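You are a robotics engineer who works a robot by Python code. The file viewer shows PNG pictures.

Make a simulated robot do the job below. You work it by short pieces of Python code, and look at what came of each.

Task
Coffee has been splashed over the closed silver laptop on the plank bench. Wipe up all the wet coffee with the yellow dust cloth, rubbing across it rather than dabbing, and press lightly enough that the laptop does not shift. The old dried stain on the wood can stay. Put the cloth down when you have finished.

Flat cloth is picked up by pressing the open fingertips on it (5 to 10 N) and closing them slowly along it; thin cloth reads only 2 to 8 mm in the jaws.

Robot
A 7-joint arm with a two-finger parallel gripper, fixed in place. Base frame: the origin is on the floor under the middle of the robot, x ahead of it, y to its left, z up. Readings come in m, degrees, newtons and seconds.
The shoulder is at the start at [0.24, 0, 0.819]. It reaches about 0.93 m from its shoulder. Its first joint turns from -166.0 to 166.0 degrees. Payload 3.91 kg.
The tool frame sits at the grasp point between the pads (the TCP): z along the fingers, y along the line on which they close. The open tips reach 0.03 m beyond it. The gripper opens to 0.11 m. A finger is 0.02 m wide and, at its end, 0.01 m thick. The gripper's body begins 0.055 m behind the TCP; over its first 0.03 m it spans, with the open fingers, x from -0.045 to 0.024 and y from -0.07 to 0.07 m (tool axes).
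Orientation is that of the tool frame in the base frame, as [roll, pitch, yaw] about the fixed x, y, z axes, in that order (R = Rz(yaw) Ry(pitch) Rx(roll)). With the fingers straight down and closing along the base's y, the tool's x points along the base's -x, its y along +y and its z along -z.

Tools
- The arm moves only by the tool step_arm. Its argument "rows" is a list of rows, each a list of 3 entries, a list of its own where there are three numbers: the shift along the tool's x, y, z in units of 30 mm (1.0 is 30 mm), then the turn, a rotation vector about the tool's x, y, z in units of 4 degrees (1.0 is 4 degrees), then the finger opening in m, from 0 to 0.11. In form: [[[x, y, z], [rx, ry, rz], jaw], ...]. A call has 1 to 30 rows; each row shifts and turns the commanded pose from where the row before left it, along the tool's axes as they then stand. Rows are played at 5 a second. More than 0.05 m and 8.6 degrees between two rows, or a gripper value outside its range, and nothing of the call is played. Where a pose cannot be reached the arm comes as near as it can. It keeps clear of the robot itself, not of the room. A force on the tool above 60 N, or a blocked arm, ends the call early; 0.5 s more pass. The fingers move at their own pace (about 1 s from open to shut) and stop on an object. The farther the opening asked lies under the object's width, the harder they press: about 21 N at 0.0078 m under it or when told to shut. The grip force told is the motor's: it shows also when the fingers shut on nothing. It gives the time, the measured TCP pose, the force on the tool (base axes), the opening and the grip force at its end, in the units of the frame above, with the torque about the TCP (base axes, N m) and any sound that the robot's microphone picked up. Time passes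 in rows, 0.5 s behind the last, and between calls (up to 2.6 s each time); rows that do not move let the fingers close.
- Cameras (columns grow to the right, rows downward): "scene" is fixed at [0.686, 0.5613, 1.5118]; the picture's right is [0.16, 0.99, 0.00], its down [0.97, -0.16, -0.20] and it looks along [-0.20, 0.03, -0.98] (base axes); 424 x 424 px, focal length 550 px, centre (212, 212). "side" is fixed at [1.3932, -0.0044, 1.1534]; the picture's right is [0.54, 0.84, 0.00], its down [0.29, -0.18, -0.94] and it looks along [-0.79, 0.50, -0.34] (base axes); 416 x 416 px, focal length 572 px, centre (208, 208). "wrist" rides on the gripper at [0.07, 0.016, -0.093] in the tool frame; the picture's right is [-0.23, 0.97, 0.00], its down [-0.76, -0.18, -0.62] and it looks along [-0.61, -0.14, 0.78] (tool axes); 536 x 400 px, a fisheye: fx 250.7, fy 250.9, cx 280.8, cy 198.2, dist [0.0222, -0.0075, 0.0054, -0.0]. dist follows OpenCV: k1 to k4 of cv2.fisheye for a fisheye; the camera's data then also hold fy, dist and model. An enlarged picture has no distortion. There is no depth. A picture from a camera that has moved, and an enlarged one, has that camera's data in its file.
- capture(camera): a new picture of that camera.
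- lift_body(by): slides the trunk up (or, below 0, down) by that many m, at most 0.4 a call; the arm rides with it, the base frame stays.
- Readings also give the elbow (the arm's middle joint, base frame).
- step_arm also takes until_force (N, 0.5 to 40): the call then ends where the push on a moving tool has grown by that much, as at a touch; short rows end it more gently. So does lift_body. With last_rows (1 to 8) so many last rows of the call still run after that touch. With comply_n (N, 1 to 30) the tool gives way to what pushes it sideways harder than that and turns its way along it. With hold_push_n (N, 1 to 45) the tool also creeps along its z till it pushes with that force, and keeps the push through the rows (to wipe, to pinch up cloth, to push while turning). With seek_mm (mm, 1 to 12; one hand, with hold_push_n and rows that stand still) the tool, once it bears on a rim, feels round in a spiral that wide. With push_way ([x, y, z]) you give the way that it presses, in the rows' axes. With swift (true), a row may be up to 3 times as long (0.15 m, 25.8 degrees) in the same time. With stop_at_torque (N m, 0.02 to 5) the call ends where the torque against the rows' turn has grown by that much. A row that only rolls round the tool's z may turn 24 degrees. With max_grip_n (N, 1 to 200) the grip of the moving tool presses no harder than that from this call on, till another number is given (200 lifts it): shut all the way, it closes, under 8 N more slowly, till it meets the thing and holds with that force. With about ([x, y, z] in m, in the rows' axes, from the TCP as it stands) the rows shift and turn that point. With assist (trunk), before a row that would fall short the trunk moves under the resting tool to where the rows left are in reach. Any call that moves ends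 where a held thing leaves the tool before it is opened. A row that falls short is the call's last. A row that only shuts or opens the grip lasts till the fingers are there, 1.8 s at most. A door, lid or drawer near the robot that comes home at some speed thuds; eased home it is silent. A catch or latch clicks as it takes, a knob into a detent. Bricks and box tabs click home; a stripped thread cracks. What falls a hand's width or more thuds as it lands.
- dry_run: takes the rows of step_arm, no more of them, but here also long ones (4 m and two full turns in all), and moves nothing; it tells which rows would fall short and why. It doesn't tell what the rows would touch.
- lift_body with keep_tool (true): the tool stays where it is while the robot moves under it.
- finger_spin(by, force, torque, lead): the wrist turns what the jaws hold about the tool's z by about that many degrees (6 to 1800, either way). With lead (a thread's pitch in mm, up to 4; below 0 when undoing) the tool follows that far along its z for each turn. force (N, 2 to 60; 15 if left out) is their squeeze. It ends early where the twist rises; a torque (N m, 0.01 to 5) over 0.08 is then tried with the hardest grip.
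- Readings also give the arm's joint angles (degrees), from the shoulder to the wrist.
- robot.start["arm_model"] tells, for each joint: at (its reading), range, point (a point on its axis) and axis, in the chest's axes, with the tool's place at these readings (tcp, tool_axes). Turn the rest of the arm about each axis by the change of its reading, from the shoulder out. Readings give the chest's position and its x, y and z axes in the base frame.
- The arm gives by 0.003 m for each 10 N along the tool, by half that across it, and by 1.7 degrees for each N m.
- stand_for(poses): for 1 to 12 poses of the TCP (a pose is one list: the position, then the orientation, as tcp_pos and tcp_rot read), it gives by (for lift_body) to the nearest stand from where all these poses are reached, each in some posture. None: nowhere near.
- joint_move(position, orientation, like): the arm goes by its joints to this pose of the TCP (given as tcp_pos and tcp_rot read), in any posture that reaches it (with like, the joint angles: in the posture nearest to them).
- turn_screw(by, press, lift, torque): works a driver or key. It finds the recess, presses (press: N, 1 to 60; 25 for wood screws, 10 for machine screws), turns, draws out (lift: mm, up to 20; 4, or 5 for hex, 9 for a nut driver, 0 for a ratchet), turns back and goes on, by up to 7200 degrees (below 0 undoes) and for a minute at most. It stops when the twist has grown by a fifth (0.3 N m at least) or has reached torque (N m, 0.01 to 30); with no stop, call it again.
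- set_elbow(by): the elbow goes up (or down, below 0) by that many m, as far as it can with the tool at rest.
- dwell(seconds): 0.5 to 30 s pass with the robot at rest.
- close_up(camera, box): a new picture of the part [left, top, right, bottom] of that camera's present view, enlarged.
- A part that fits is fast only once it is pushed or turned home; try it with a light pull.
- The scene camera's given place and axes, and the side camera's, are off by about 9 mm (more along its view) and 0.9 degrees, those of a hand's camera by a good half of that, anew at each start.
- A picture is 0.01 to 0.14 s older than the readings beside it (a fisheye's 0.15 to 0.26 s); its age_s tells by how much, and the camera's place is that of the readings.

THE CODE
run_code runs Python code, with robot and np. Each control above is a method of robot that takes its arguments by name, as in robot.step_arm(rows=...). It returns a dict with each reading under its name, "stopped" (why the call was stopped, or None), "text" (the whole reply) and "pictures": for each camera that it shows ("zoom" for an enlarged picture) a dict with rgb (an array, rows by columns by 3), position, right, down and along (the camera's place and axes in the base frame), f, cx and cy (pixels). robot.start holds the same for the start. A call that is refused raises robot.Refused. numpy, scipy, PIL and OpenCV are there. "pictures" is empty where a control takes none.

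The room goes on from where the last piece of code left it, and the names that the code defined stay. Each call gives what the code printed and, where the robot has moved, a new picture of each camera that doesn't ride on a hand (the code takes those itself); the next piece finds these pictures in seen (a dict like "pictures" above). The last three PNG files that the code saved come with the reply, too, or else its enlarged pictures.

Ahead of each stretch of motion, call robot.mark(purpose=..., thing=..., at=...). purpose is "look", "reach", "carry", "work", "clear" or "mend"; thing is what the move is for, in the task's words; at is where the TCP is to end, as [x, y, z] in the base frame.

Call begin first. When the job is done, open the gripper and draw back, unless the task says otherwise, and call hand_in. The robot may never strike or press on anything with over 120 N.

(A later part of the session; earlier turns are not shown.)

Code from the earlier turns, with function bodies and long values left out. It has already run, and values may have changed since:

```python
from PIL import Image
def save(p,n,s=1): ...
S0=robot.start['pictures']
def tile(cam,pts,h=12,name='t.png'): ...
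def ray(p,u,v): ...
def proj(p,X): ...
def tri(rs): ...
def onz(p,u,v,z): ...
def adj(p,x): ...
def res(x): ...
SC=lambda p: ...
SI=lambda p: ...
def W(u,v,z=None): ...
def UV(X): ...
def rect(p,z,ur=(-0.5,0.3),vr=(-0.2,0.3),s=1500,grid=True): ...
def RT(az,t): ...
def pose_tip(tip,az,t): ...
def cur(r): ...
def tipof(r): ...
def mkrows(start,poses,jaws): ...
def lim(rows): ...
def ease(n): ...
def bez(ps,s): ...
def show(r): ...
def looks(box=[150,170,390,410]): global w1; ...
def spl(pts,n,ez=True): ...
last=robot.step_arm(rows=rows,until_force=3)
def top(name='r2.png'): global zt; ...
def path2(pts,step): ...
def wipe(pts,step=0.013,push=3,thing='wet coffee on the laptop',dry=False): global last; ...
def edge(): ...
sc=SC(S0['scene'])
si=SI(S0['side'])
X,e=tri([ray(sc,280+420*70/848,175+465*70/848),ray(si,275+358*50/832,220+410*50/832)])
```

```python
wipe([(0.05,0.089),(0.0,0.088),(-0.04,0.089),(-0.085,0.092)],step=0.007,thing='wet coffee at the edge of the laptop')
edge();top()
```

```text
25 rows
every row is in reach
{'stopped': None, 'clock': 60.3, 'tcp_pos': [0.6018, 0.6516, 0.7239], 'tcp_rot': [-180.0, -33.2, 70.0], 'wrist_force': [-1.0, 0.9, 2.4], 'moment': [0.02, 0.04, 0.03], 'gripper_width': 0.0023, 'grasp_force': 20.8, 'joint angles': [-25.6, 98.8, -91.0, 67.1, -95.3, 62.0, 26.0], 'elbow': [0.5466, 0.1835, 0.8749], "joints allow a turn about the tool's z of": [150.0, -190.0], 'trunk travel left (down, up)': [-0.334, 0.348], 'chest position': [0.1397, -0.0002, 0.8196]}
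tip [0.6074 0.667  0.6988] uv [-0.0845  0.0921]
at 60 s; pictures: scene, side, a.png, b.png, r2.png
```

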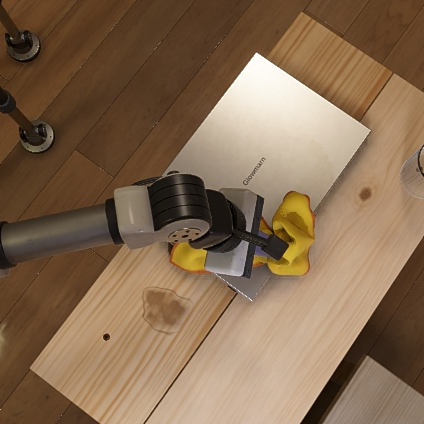

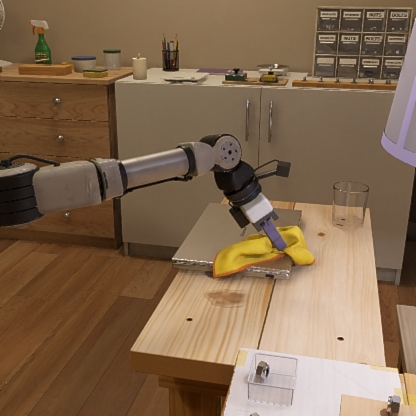

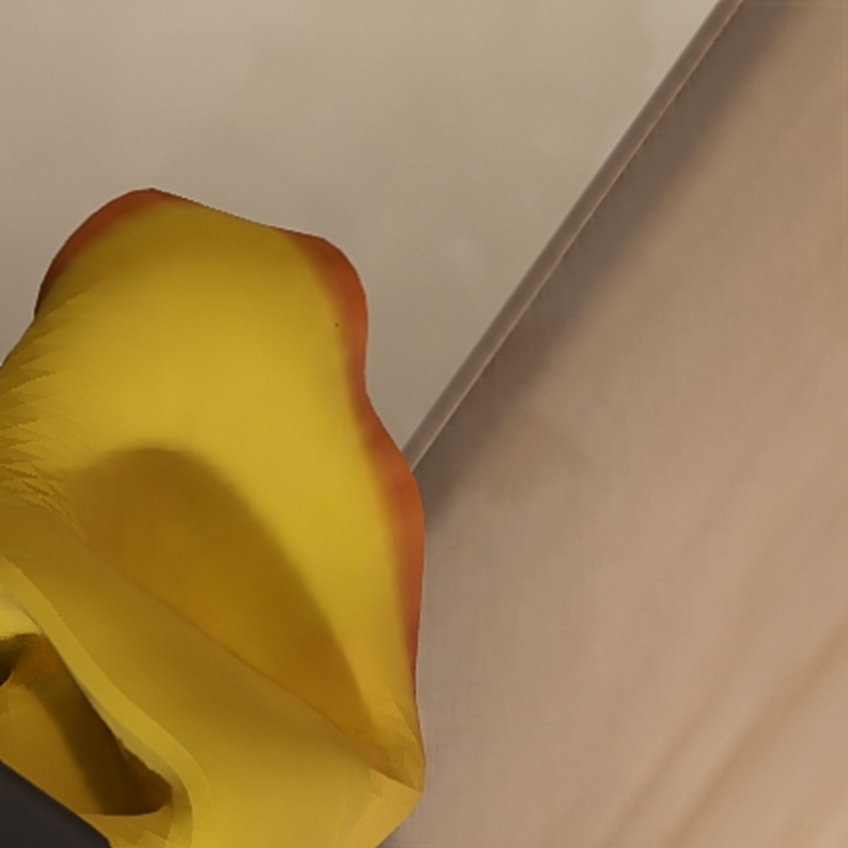

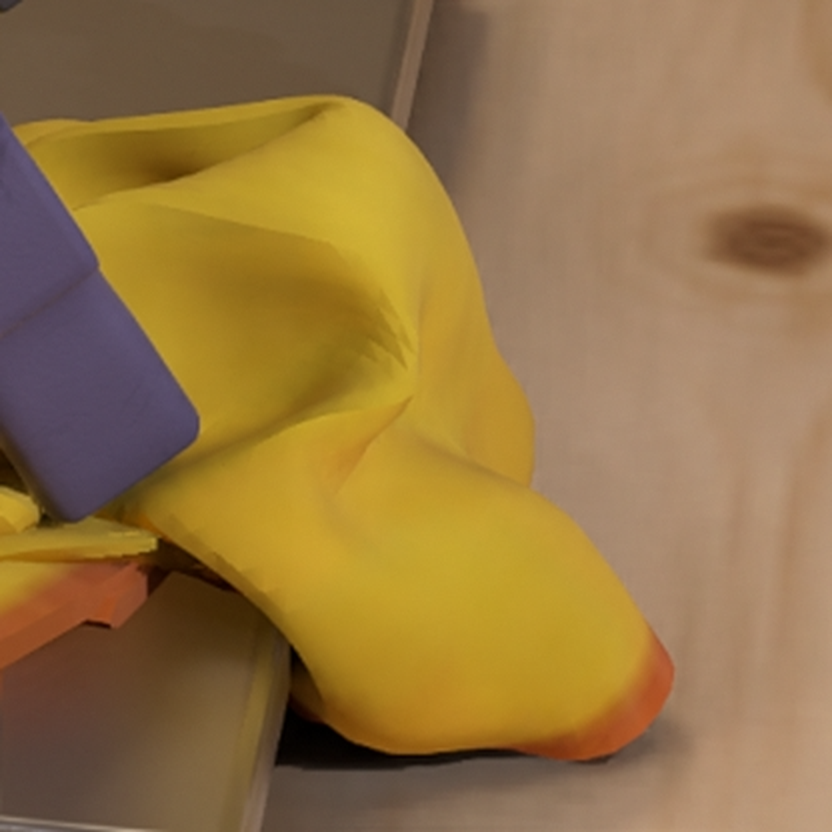

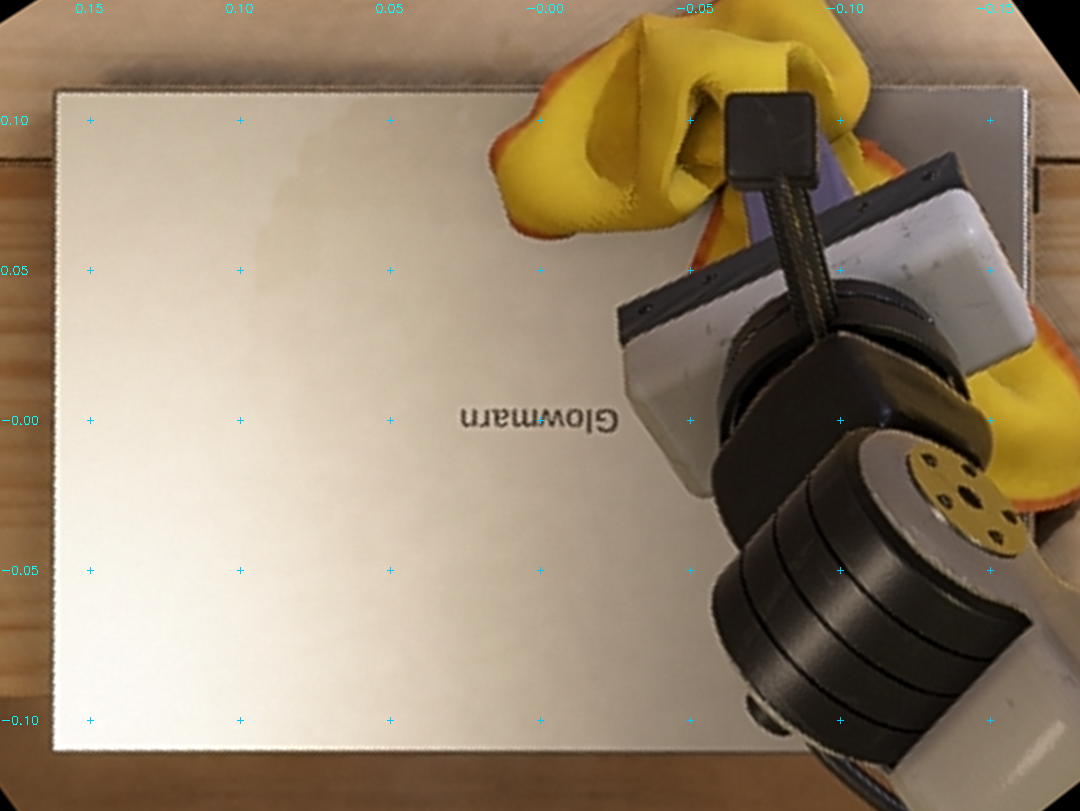

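```python
wipe([(-0.11,0.091),(-0.14,0.089)],step=0.007,thing='wet coffee at the edge of the laptop')
save(robot.close_up(camera='scene',box=[280,200,335,255])['pictures']['zoom'],'a.png',2)
save(robot.close_up(camera='side',box=[275,220,325,270])['pictures']['zoom'],'b.png',2);top()
```

```text
9 rows
every row is in reach
{'stopped': None, 'clock': 62.5, 'tcp_pos': [0.6374, 0.6101, 0.724], 'tcp_rot': [-179.8, -33.4, 69.9], 'wrist_force': [-0.8, 0.9, 3.6], 'moment': [0.04, 0.0, 0.01], 'gripper_width': 0.0023, 'grasp_force': 21.1, 'joint angles': [-18.2, 98.6, -90.1, 72.0, -94.2, 61.4, 23.3], 'elbow': [0.5647, 0.1474, 0.8741], "joints allow a turn about the tool's z of": [150.0, -190.0], 'trunk travel left (down, up)': [-0.334, 0.348], 'chest position': [0.1397, -0.0002, 0.8197]}
tip [0.643  0.6256 0.699 ] uv [-0.139   0.0882]
at 62 s; pictures: scene, side, a.png, b.png, r2.png
```

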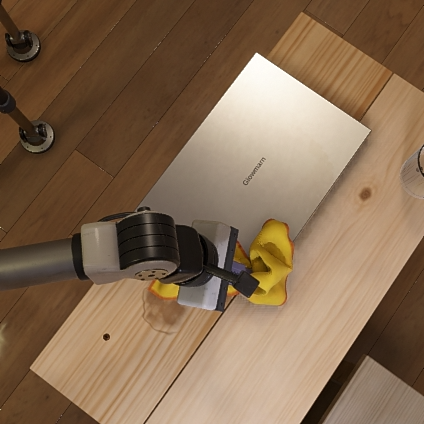

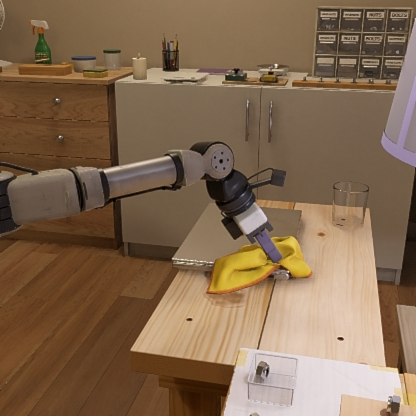

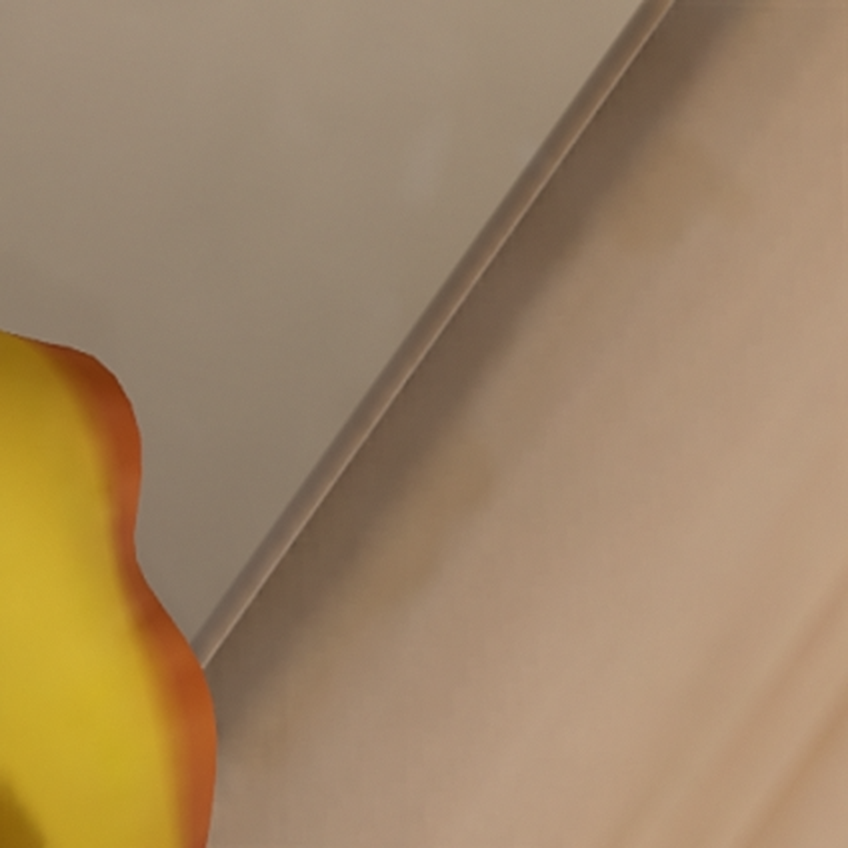

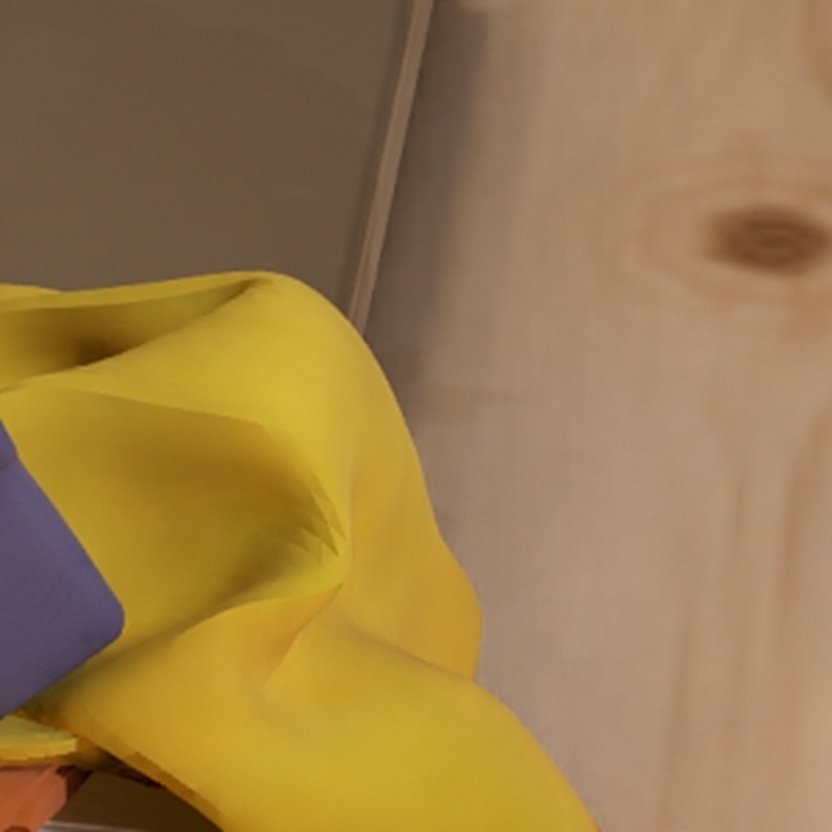

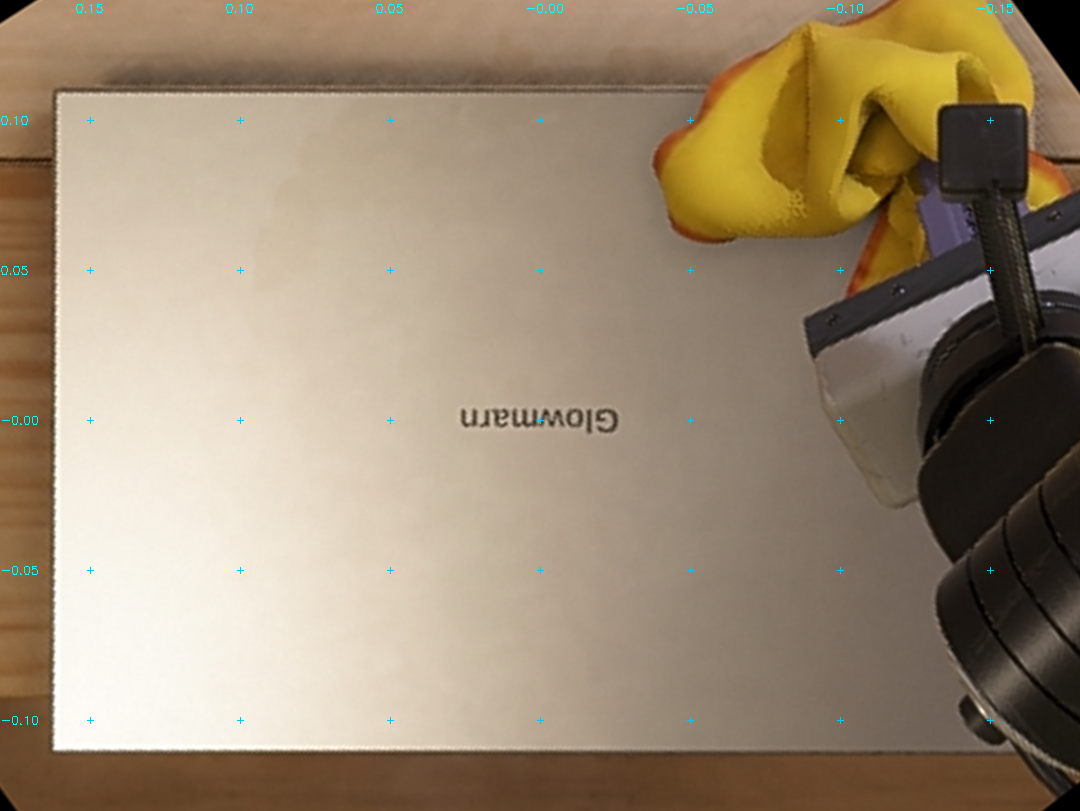

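```python
t0=tipof(last);T1=W(-0.275,0.06,0.805);ss=ease(13)
poses=[pose_tip(bez([t0,W(-0.145,0.088,0.79),W(-0.21,0.07,0.83),T1],s),70-8*s,33-15*s) for s in ss]
rows=mkrows(cur(last),poses,0);print(lim(rows),robot.dry_run(rows=rows)['text'])
robot.mark(purpose='carry',thing='yellow dust cloth',at=pose_tip(W(-0.30,0.085,0.685),60,15)[0].tolist())
last=robot.step_arm(rows=rows);show(last)
save(robot.close_up(camera='side',box=[275,225,320,270])['pictures']['zoom'],'b.png',2)
save(robot.capture(camera='wrist')['pictures']['wrist'],'w.png',2);top()
```

```text
(np.float64(0.02223590911540954), np.float64(1.957653130687009)) every row is in reach
{'stopped': None, 'clock': 65.4, 'tcp_pos': [0.7161, 0.5017, 0.8336], 'tcp_rot': [179.7, -18.0, 62.2], 'wrist_force': [-0.4, -0.7, -0.1], 'moment': [-0.02, 0.01, 0.02], 'gripper_width': 0.0023, 'grasp_force': 20.9, 'joint angles': [-14.4, 108.5, -85.4, 58.2, -80.6, 86.1, 12.5], 'elbow': [0.5609, 0.1174, 0.9359], "joints allow a turn about the tool's z of": [160.0, -180.0], 'trunk travel left (down, up)': [-0.334, 0.348], 'chest position': [0.1398, -0.0001, 0.8196]}
tip [0.7206 0.5098 0.8051] uv [-0.2759  0.0618]
at 66 s; pictures: scene, side, b.png, w.png, r2.png
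```

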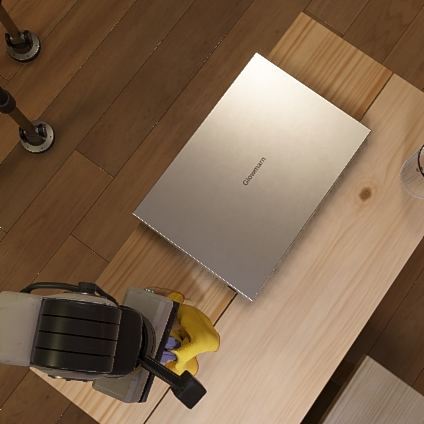

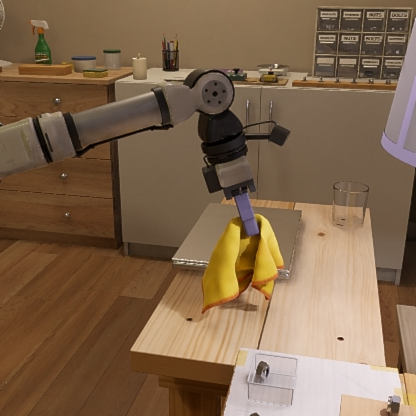

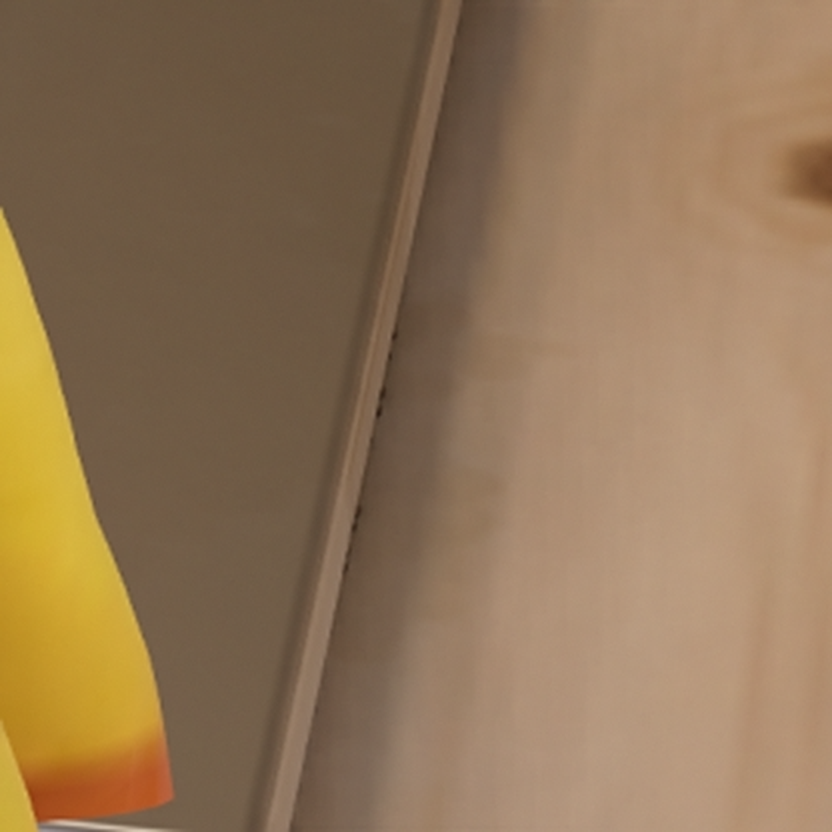

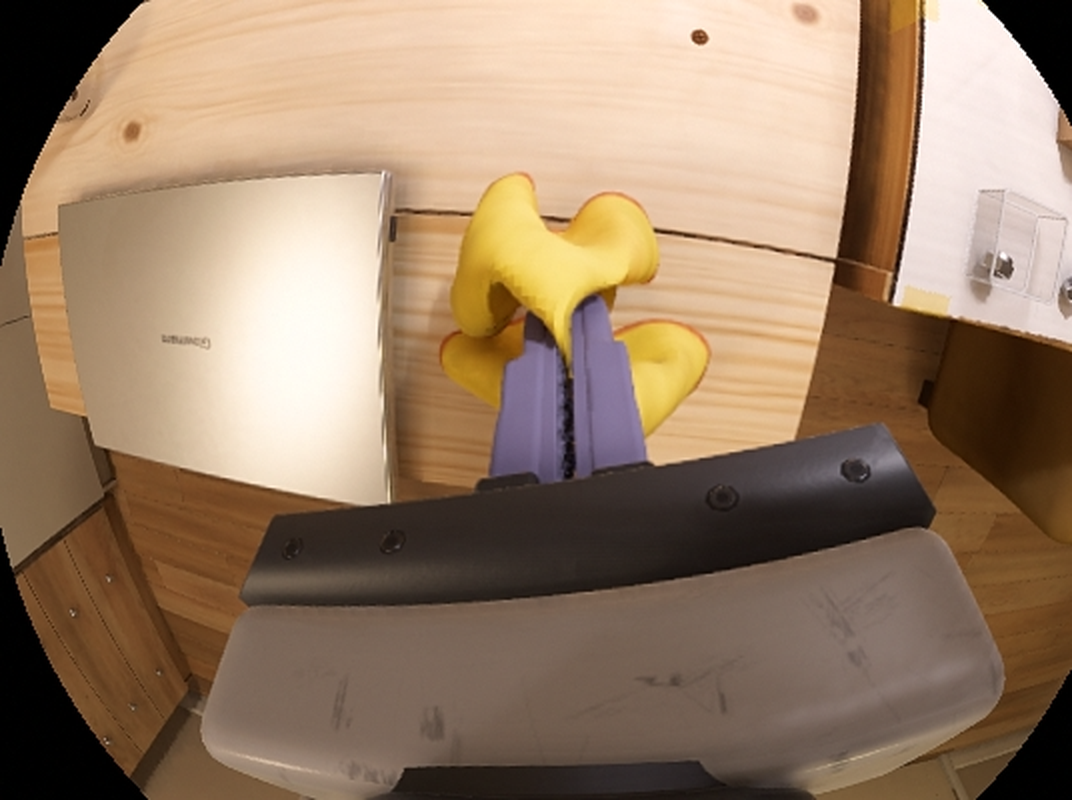

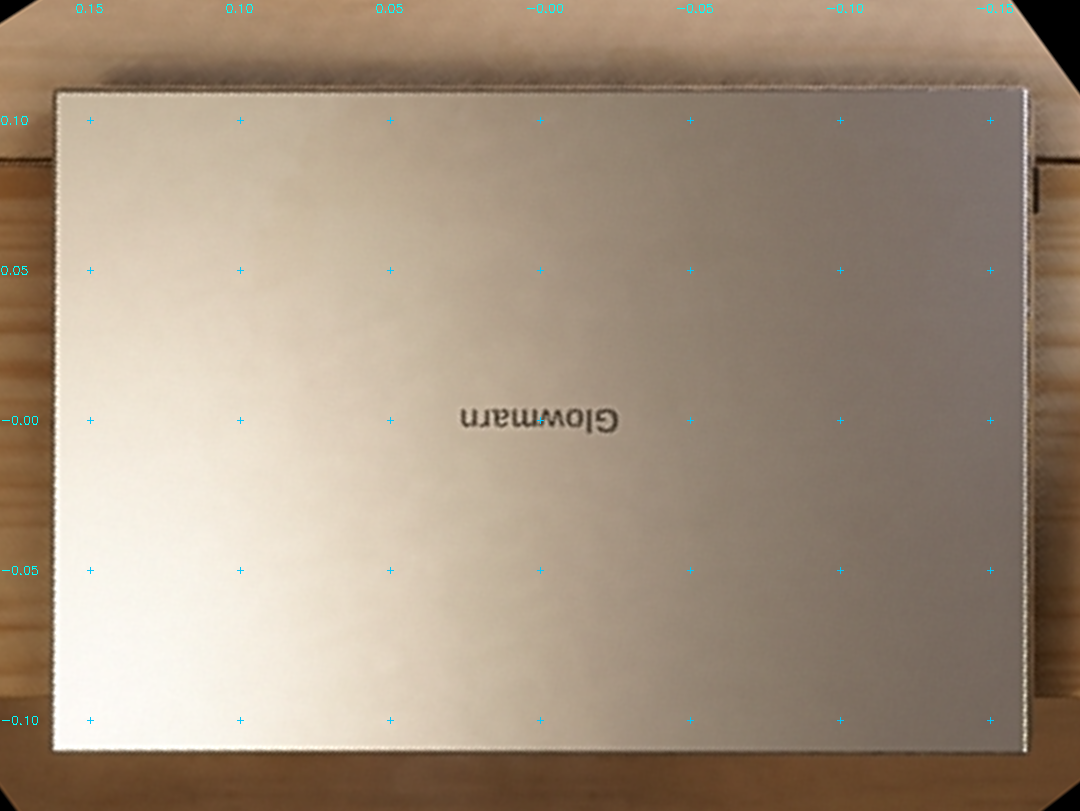

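```python
ims=[np.asarray(robot.close_up(camera='scene',box=[l,t,l+92,t+92])['pictures']['zoom']['rgb']) for t in (40,130,220) for l in (118,208,298)]
Image.fromarray(np.vstack([np.hstack(ims[i:i+3]) for i in (0,3,6)])).save('a.png')
save(robot.close_up(camera='side',box=[285,240,303,258])['pictures']['zoom'],'b.png',2)
save(robot.close_up(camera='wrist',box=[20,70,210,260])['pictures']['zoom'],'c.png',2)
```

```text
at 66 s; pictures: a.png, b.png, c.png
```

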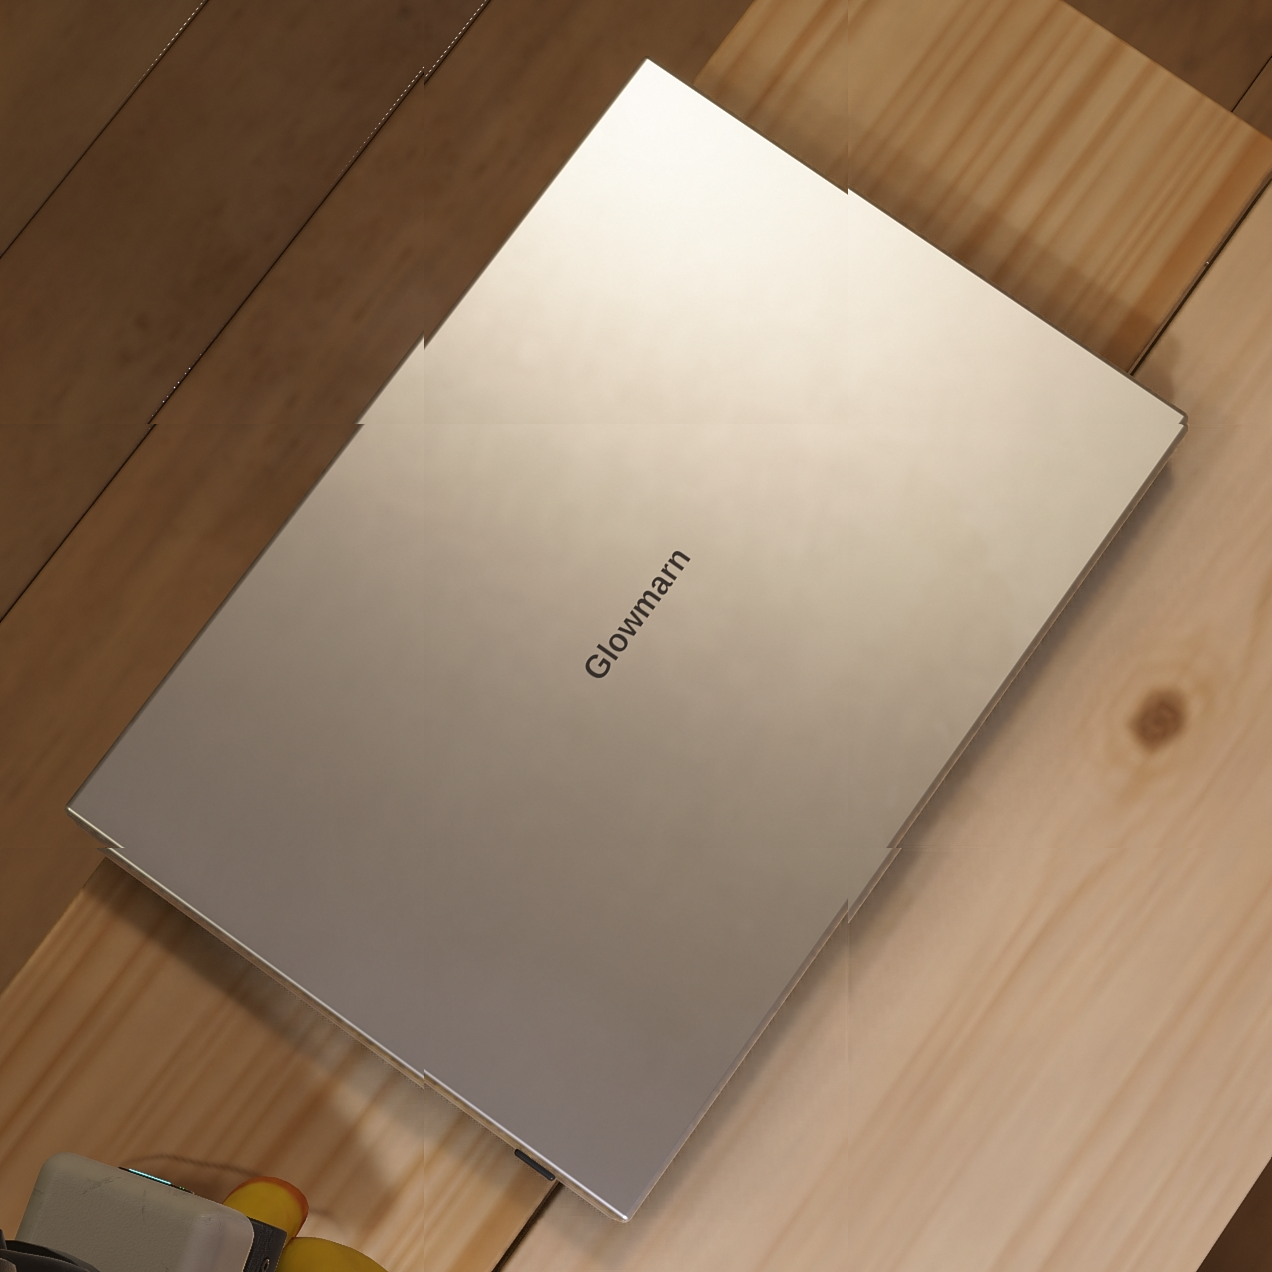

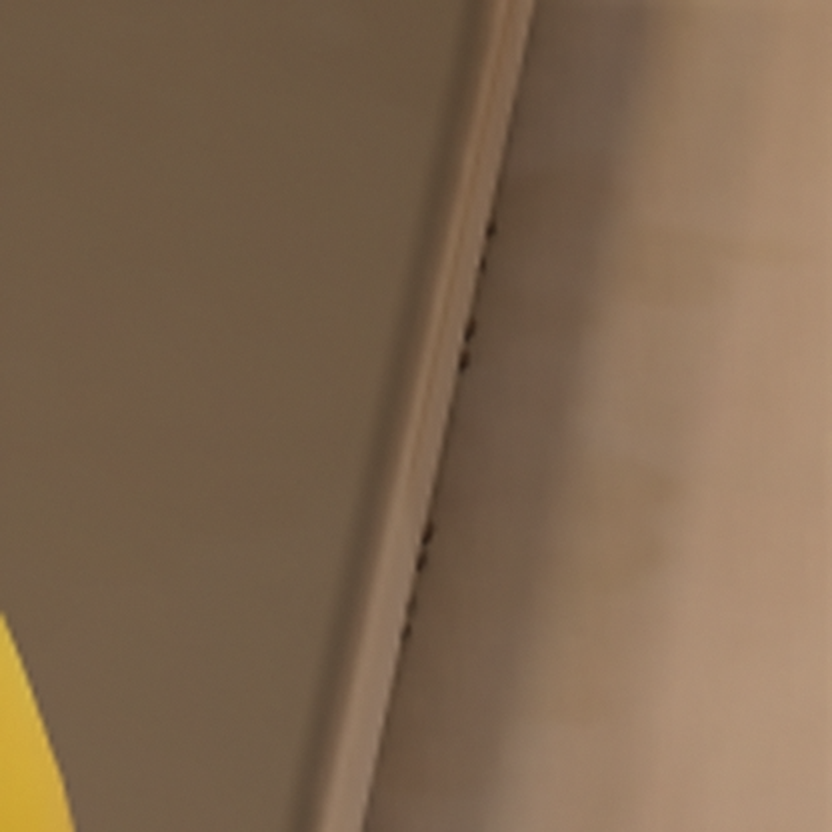

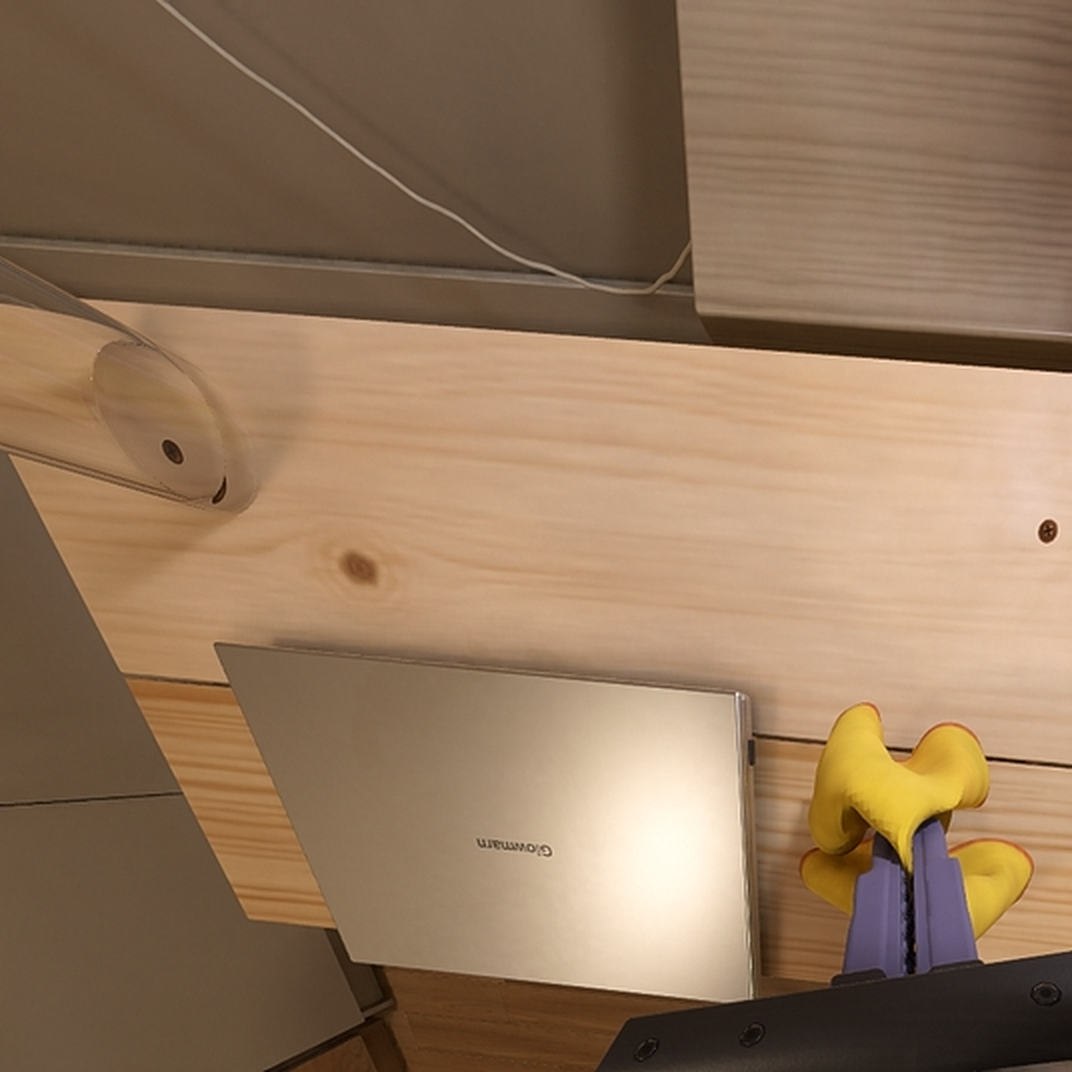

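```python
t0=tipof(last);T1=W(-0.305,0.095,0.686);ss=ease(12)
poses=[pose_tip(bez([t0,W(-0.305,0.09,0.795),W(-0.305,0.095,0.75),T1],s),62+10*min(1,2*s),18-6*min(1,2*s)) for s in ss]
rows=mkrows(cur(last),poses,0);print(lim(rows),robot.dry_run(rows=rows)['text'])
robot.mark(purpose='carry',thing='yellow dust cloth',at=poses[-1][0].tolist())
last=robot.step_arm(rows=rows);show(last)
looks()
```

```text
(np.float64(0.017759110403745396), np.float64(2.8884212610398237)) every row is in reach
{'stopped': None, 'clock': 68.9, 'tcp_pos': [0.7617, 0.5065, 0.7151], 'tcp_rot': [179.9, -11.8, 72.0], 'wrist_force': [-0.6, 0.0, 0.7], 'moment': [-0.03, -0.01, -0.01], 'gripper_width': 0.0023, 'grasp_force': 21.2, 'joint angles': [-21.0, 98.5, -90.0, 42.8, -82.7, 84.4, -7.8], 'elbow': [0.5597, 0.1616, 0.871], "joints allow a turn about the tool's z of": [180.0, -160.0], 'trunk travel left (down, up)': [-0.334, 0.348], 'chest position': [0.1398, -0.0001, 0.8196]}
tip [0.7636 0.5123 0.6857] uv [-0.3044  0.0941]
at 69 s; pictures: scene, side, w.png, z2.png
```

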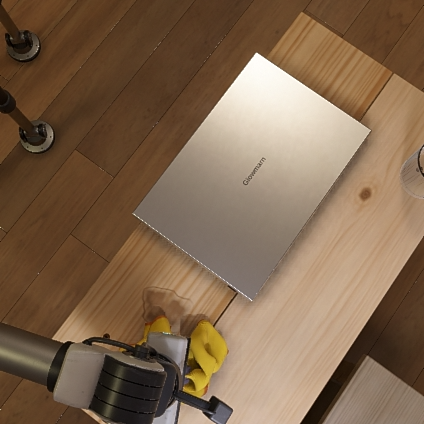

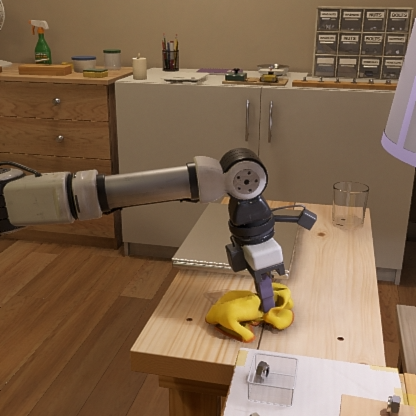

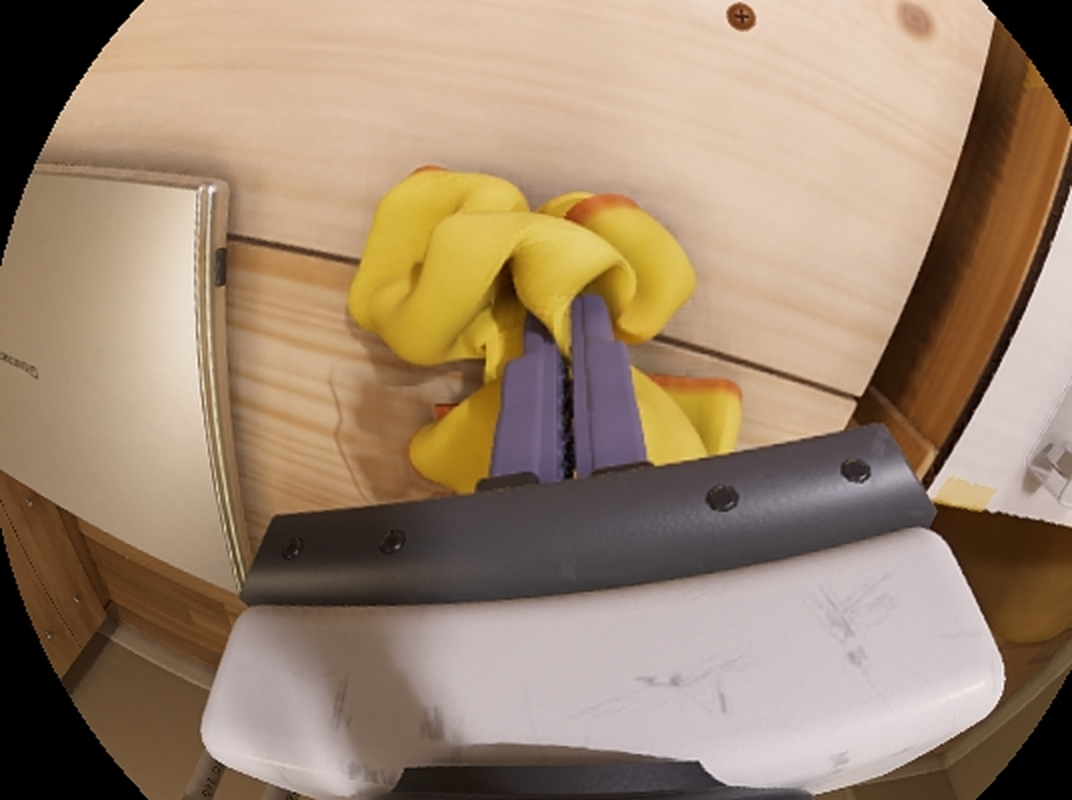

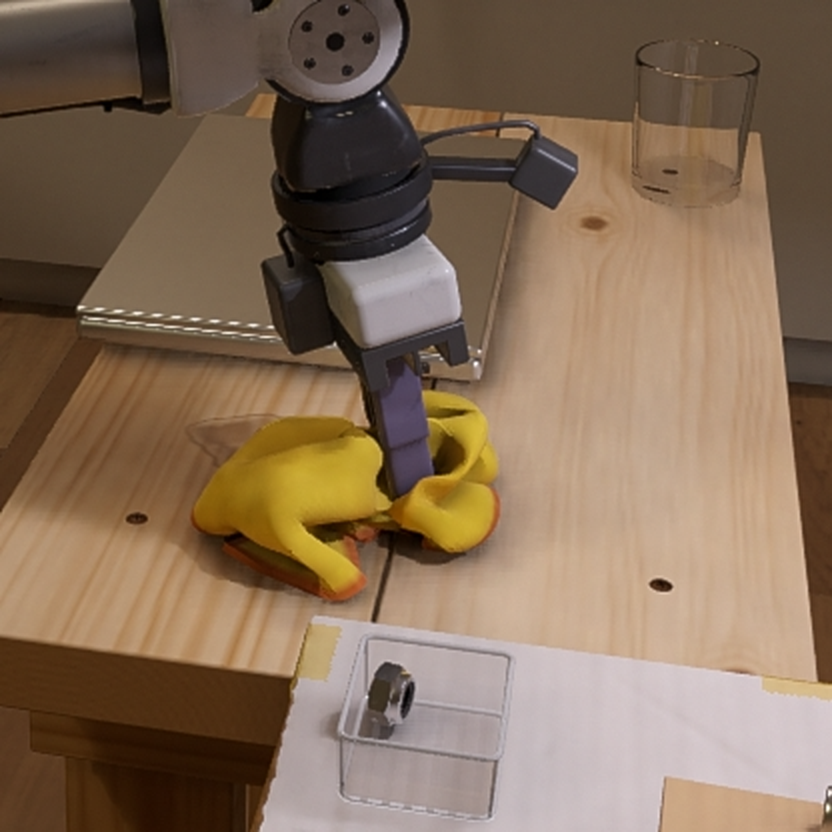

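```python
t0=tipof(last);T1=W(-0.33,-0.04,0.85);ss=ease(10)
poses=[pose_tip(bez([t0,W(-0.312,0.078,0.80),W(-0.32,0.04,0.84),T1],s),72,12) for s in ss]
rows=[[[0,0,0],[0,0,0],0.045]]+mkrows(cur(last),poses,[0.045,0.045,0.05,0.06,0.07,0.08,0.09,0.1,0.11,0.11])
robot.mark(purpose='clear',thing='yellow dust cloth',at=poses[-1][0].tolist())
last=robot.step_arm(rows=rows);show(last)
looks();top()
```

```text
{'stopped': None, 'clock': 72.3, 'tcp_pos': [0.6853, 0.3947, 0.8798], 'tcp_rot': [-179.9, -12.2, 71.7], 'wrist_force': [0.1, -0.3, -0.2], 'moment': [-0.02, 0.0, 0.01], 'gripper_width': 0.1096, 'grasp_force': 0.0, 'joint angles': [1.4, 112.5, -77.7, 74.3, -71.9, 95.0, 6.4], 'elbow': [0.5712, 0.0286, 0.9646], "joints allow a turn about the tool's z of": [170.0, -180.0], 'trunk travel left (down, up)': [-0.334, 0.348], 'chest position': [0.1398, -0.0001, 0.8196]}
tip [0.6872 0.4007 0.8505] uv [-0.3299 -0.0387]
at 72 s; pictures: scene, side, w.png, z2.png, r2.png
```

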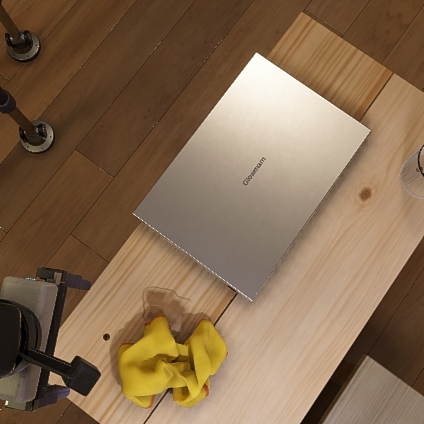

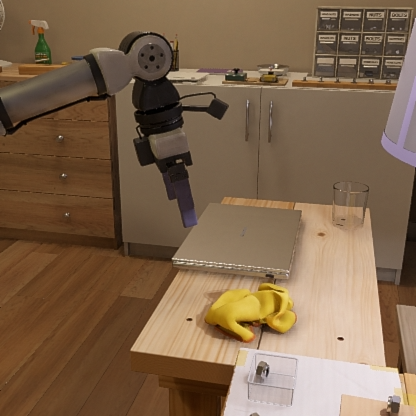

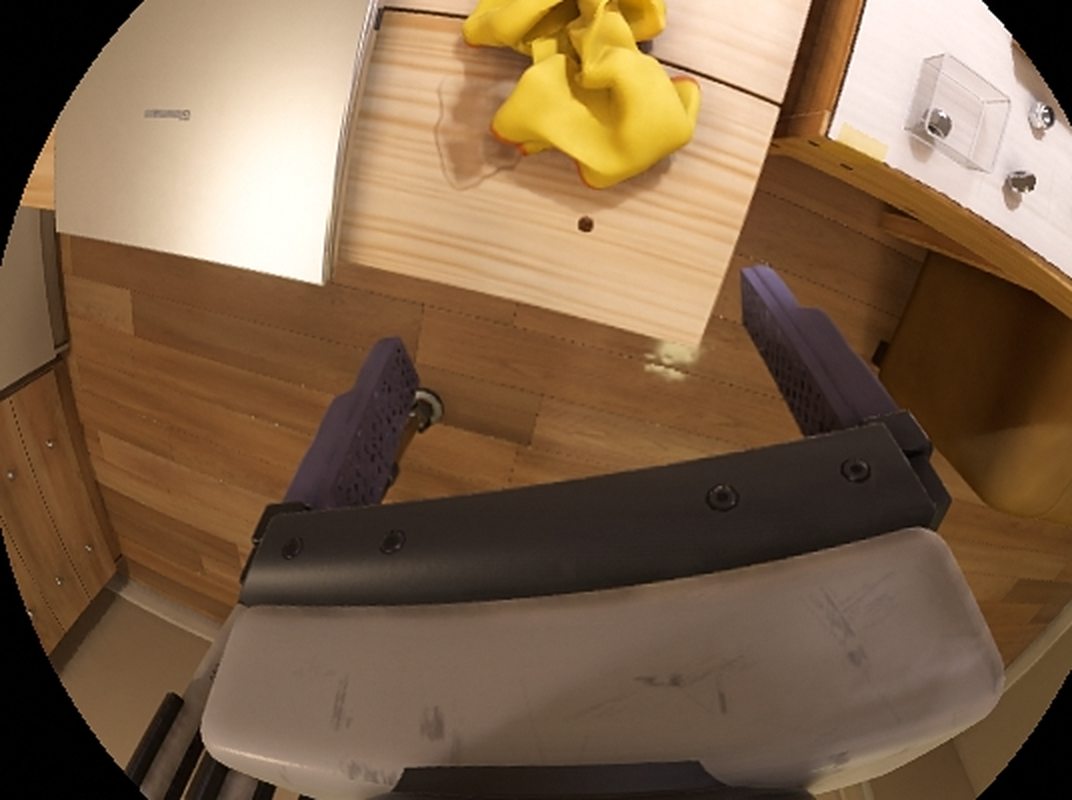

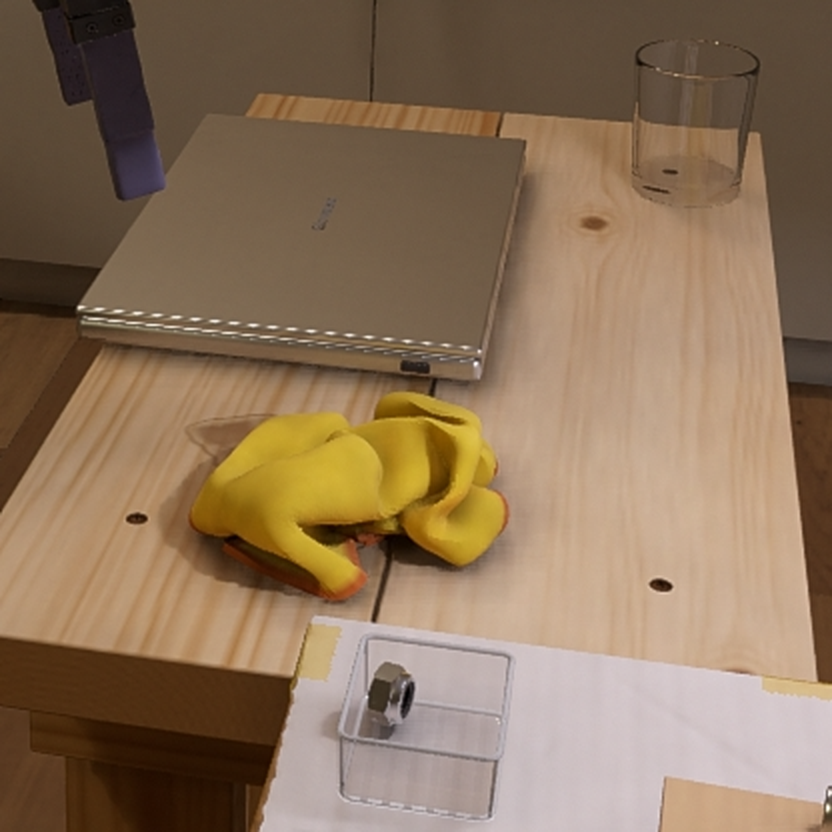

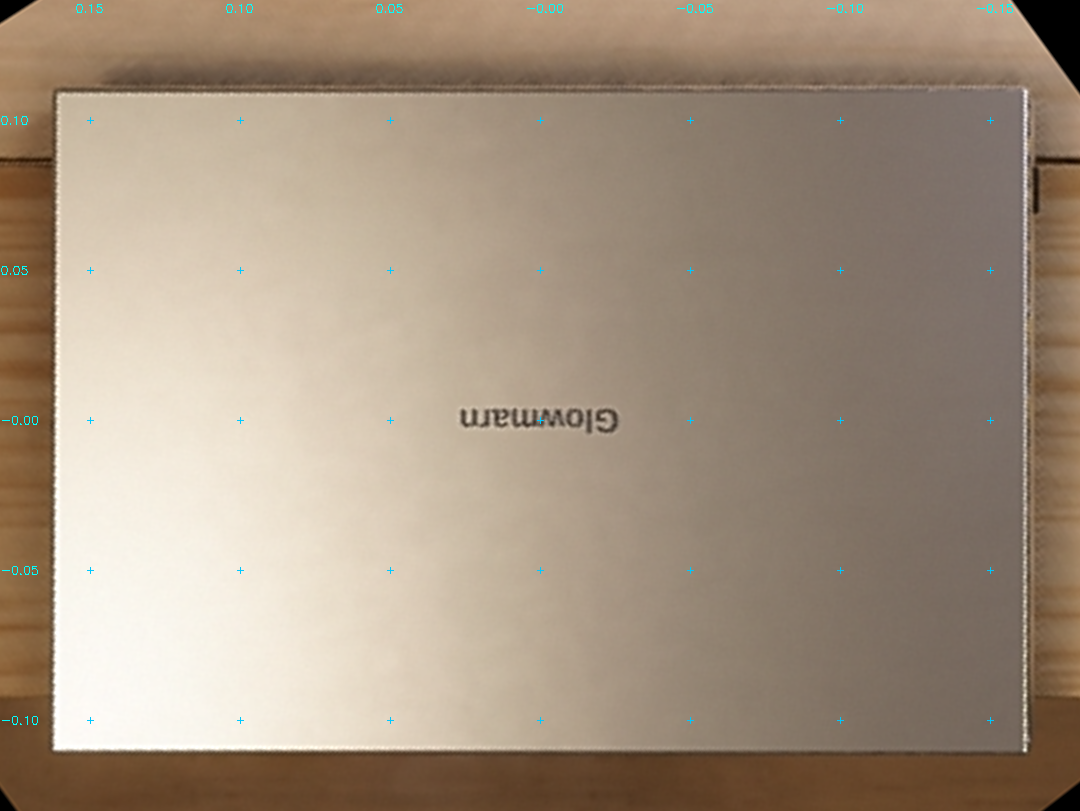

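Request:
hand_in()

```text
Handed in.
```

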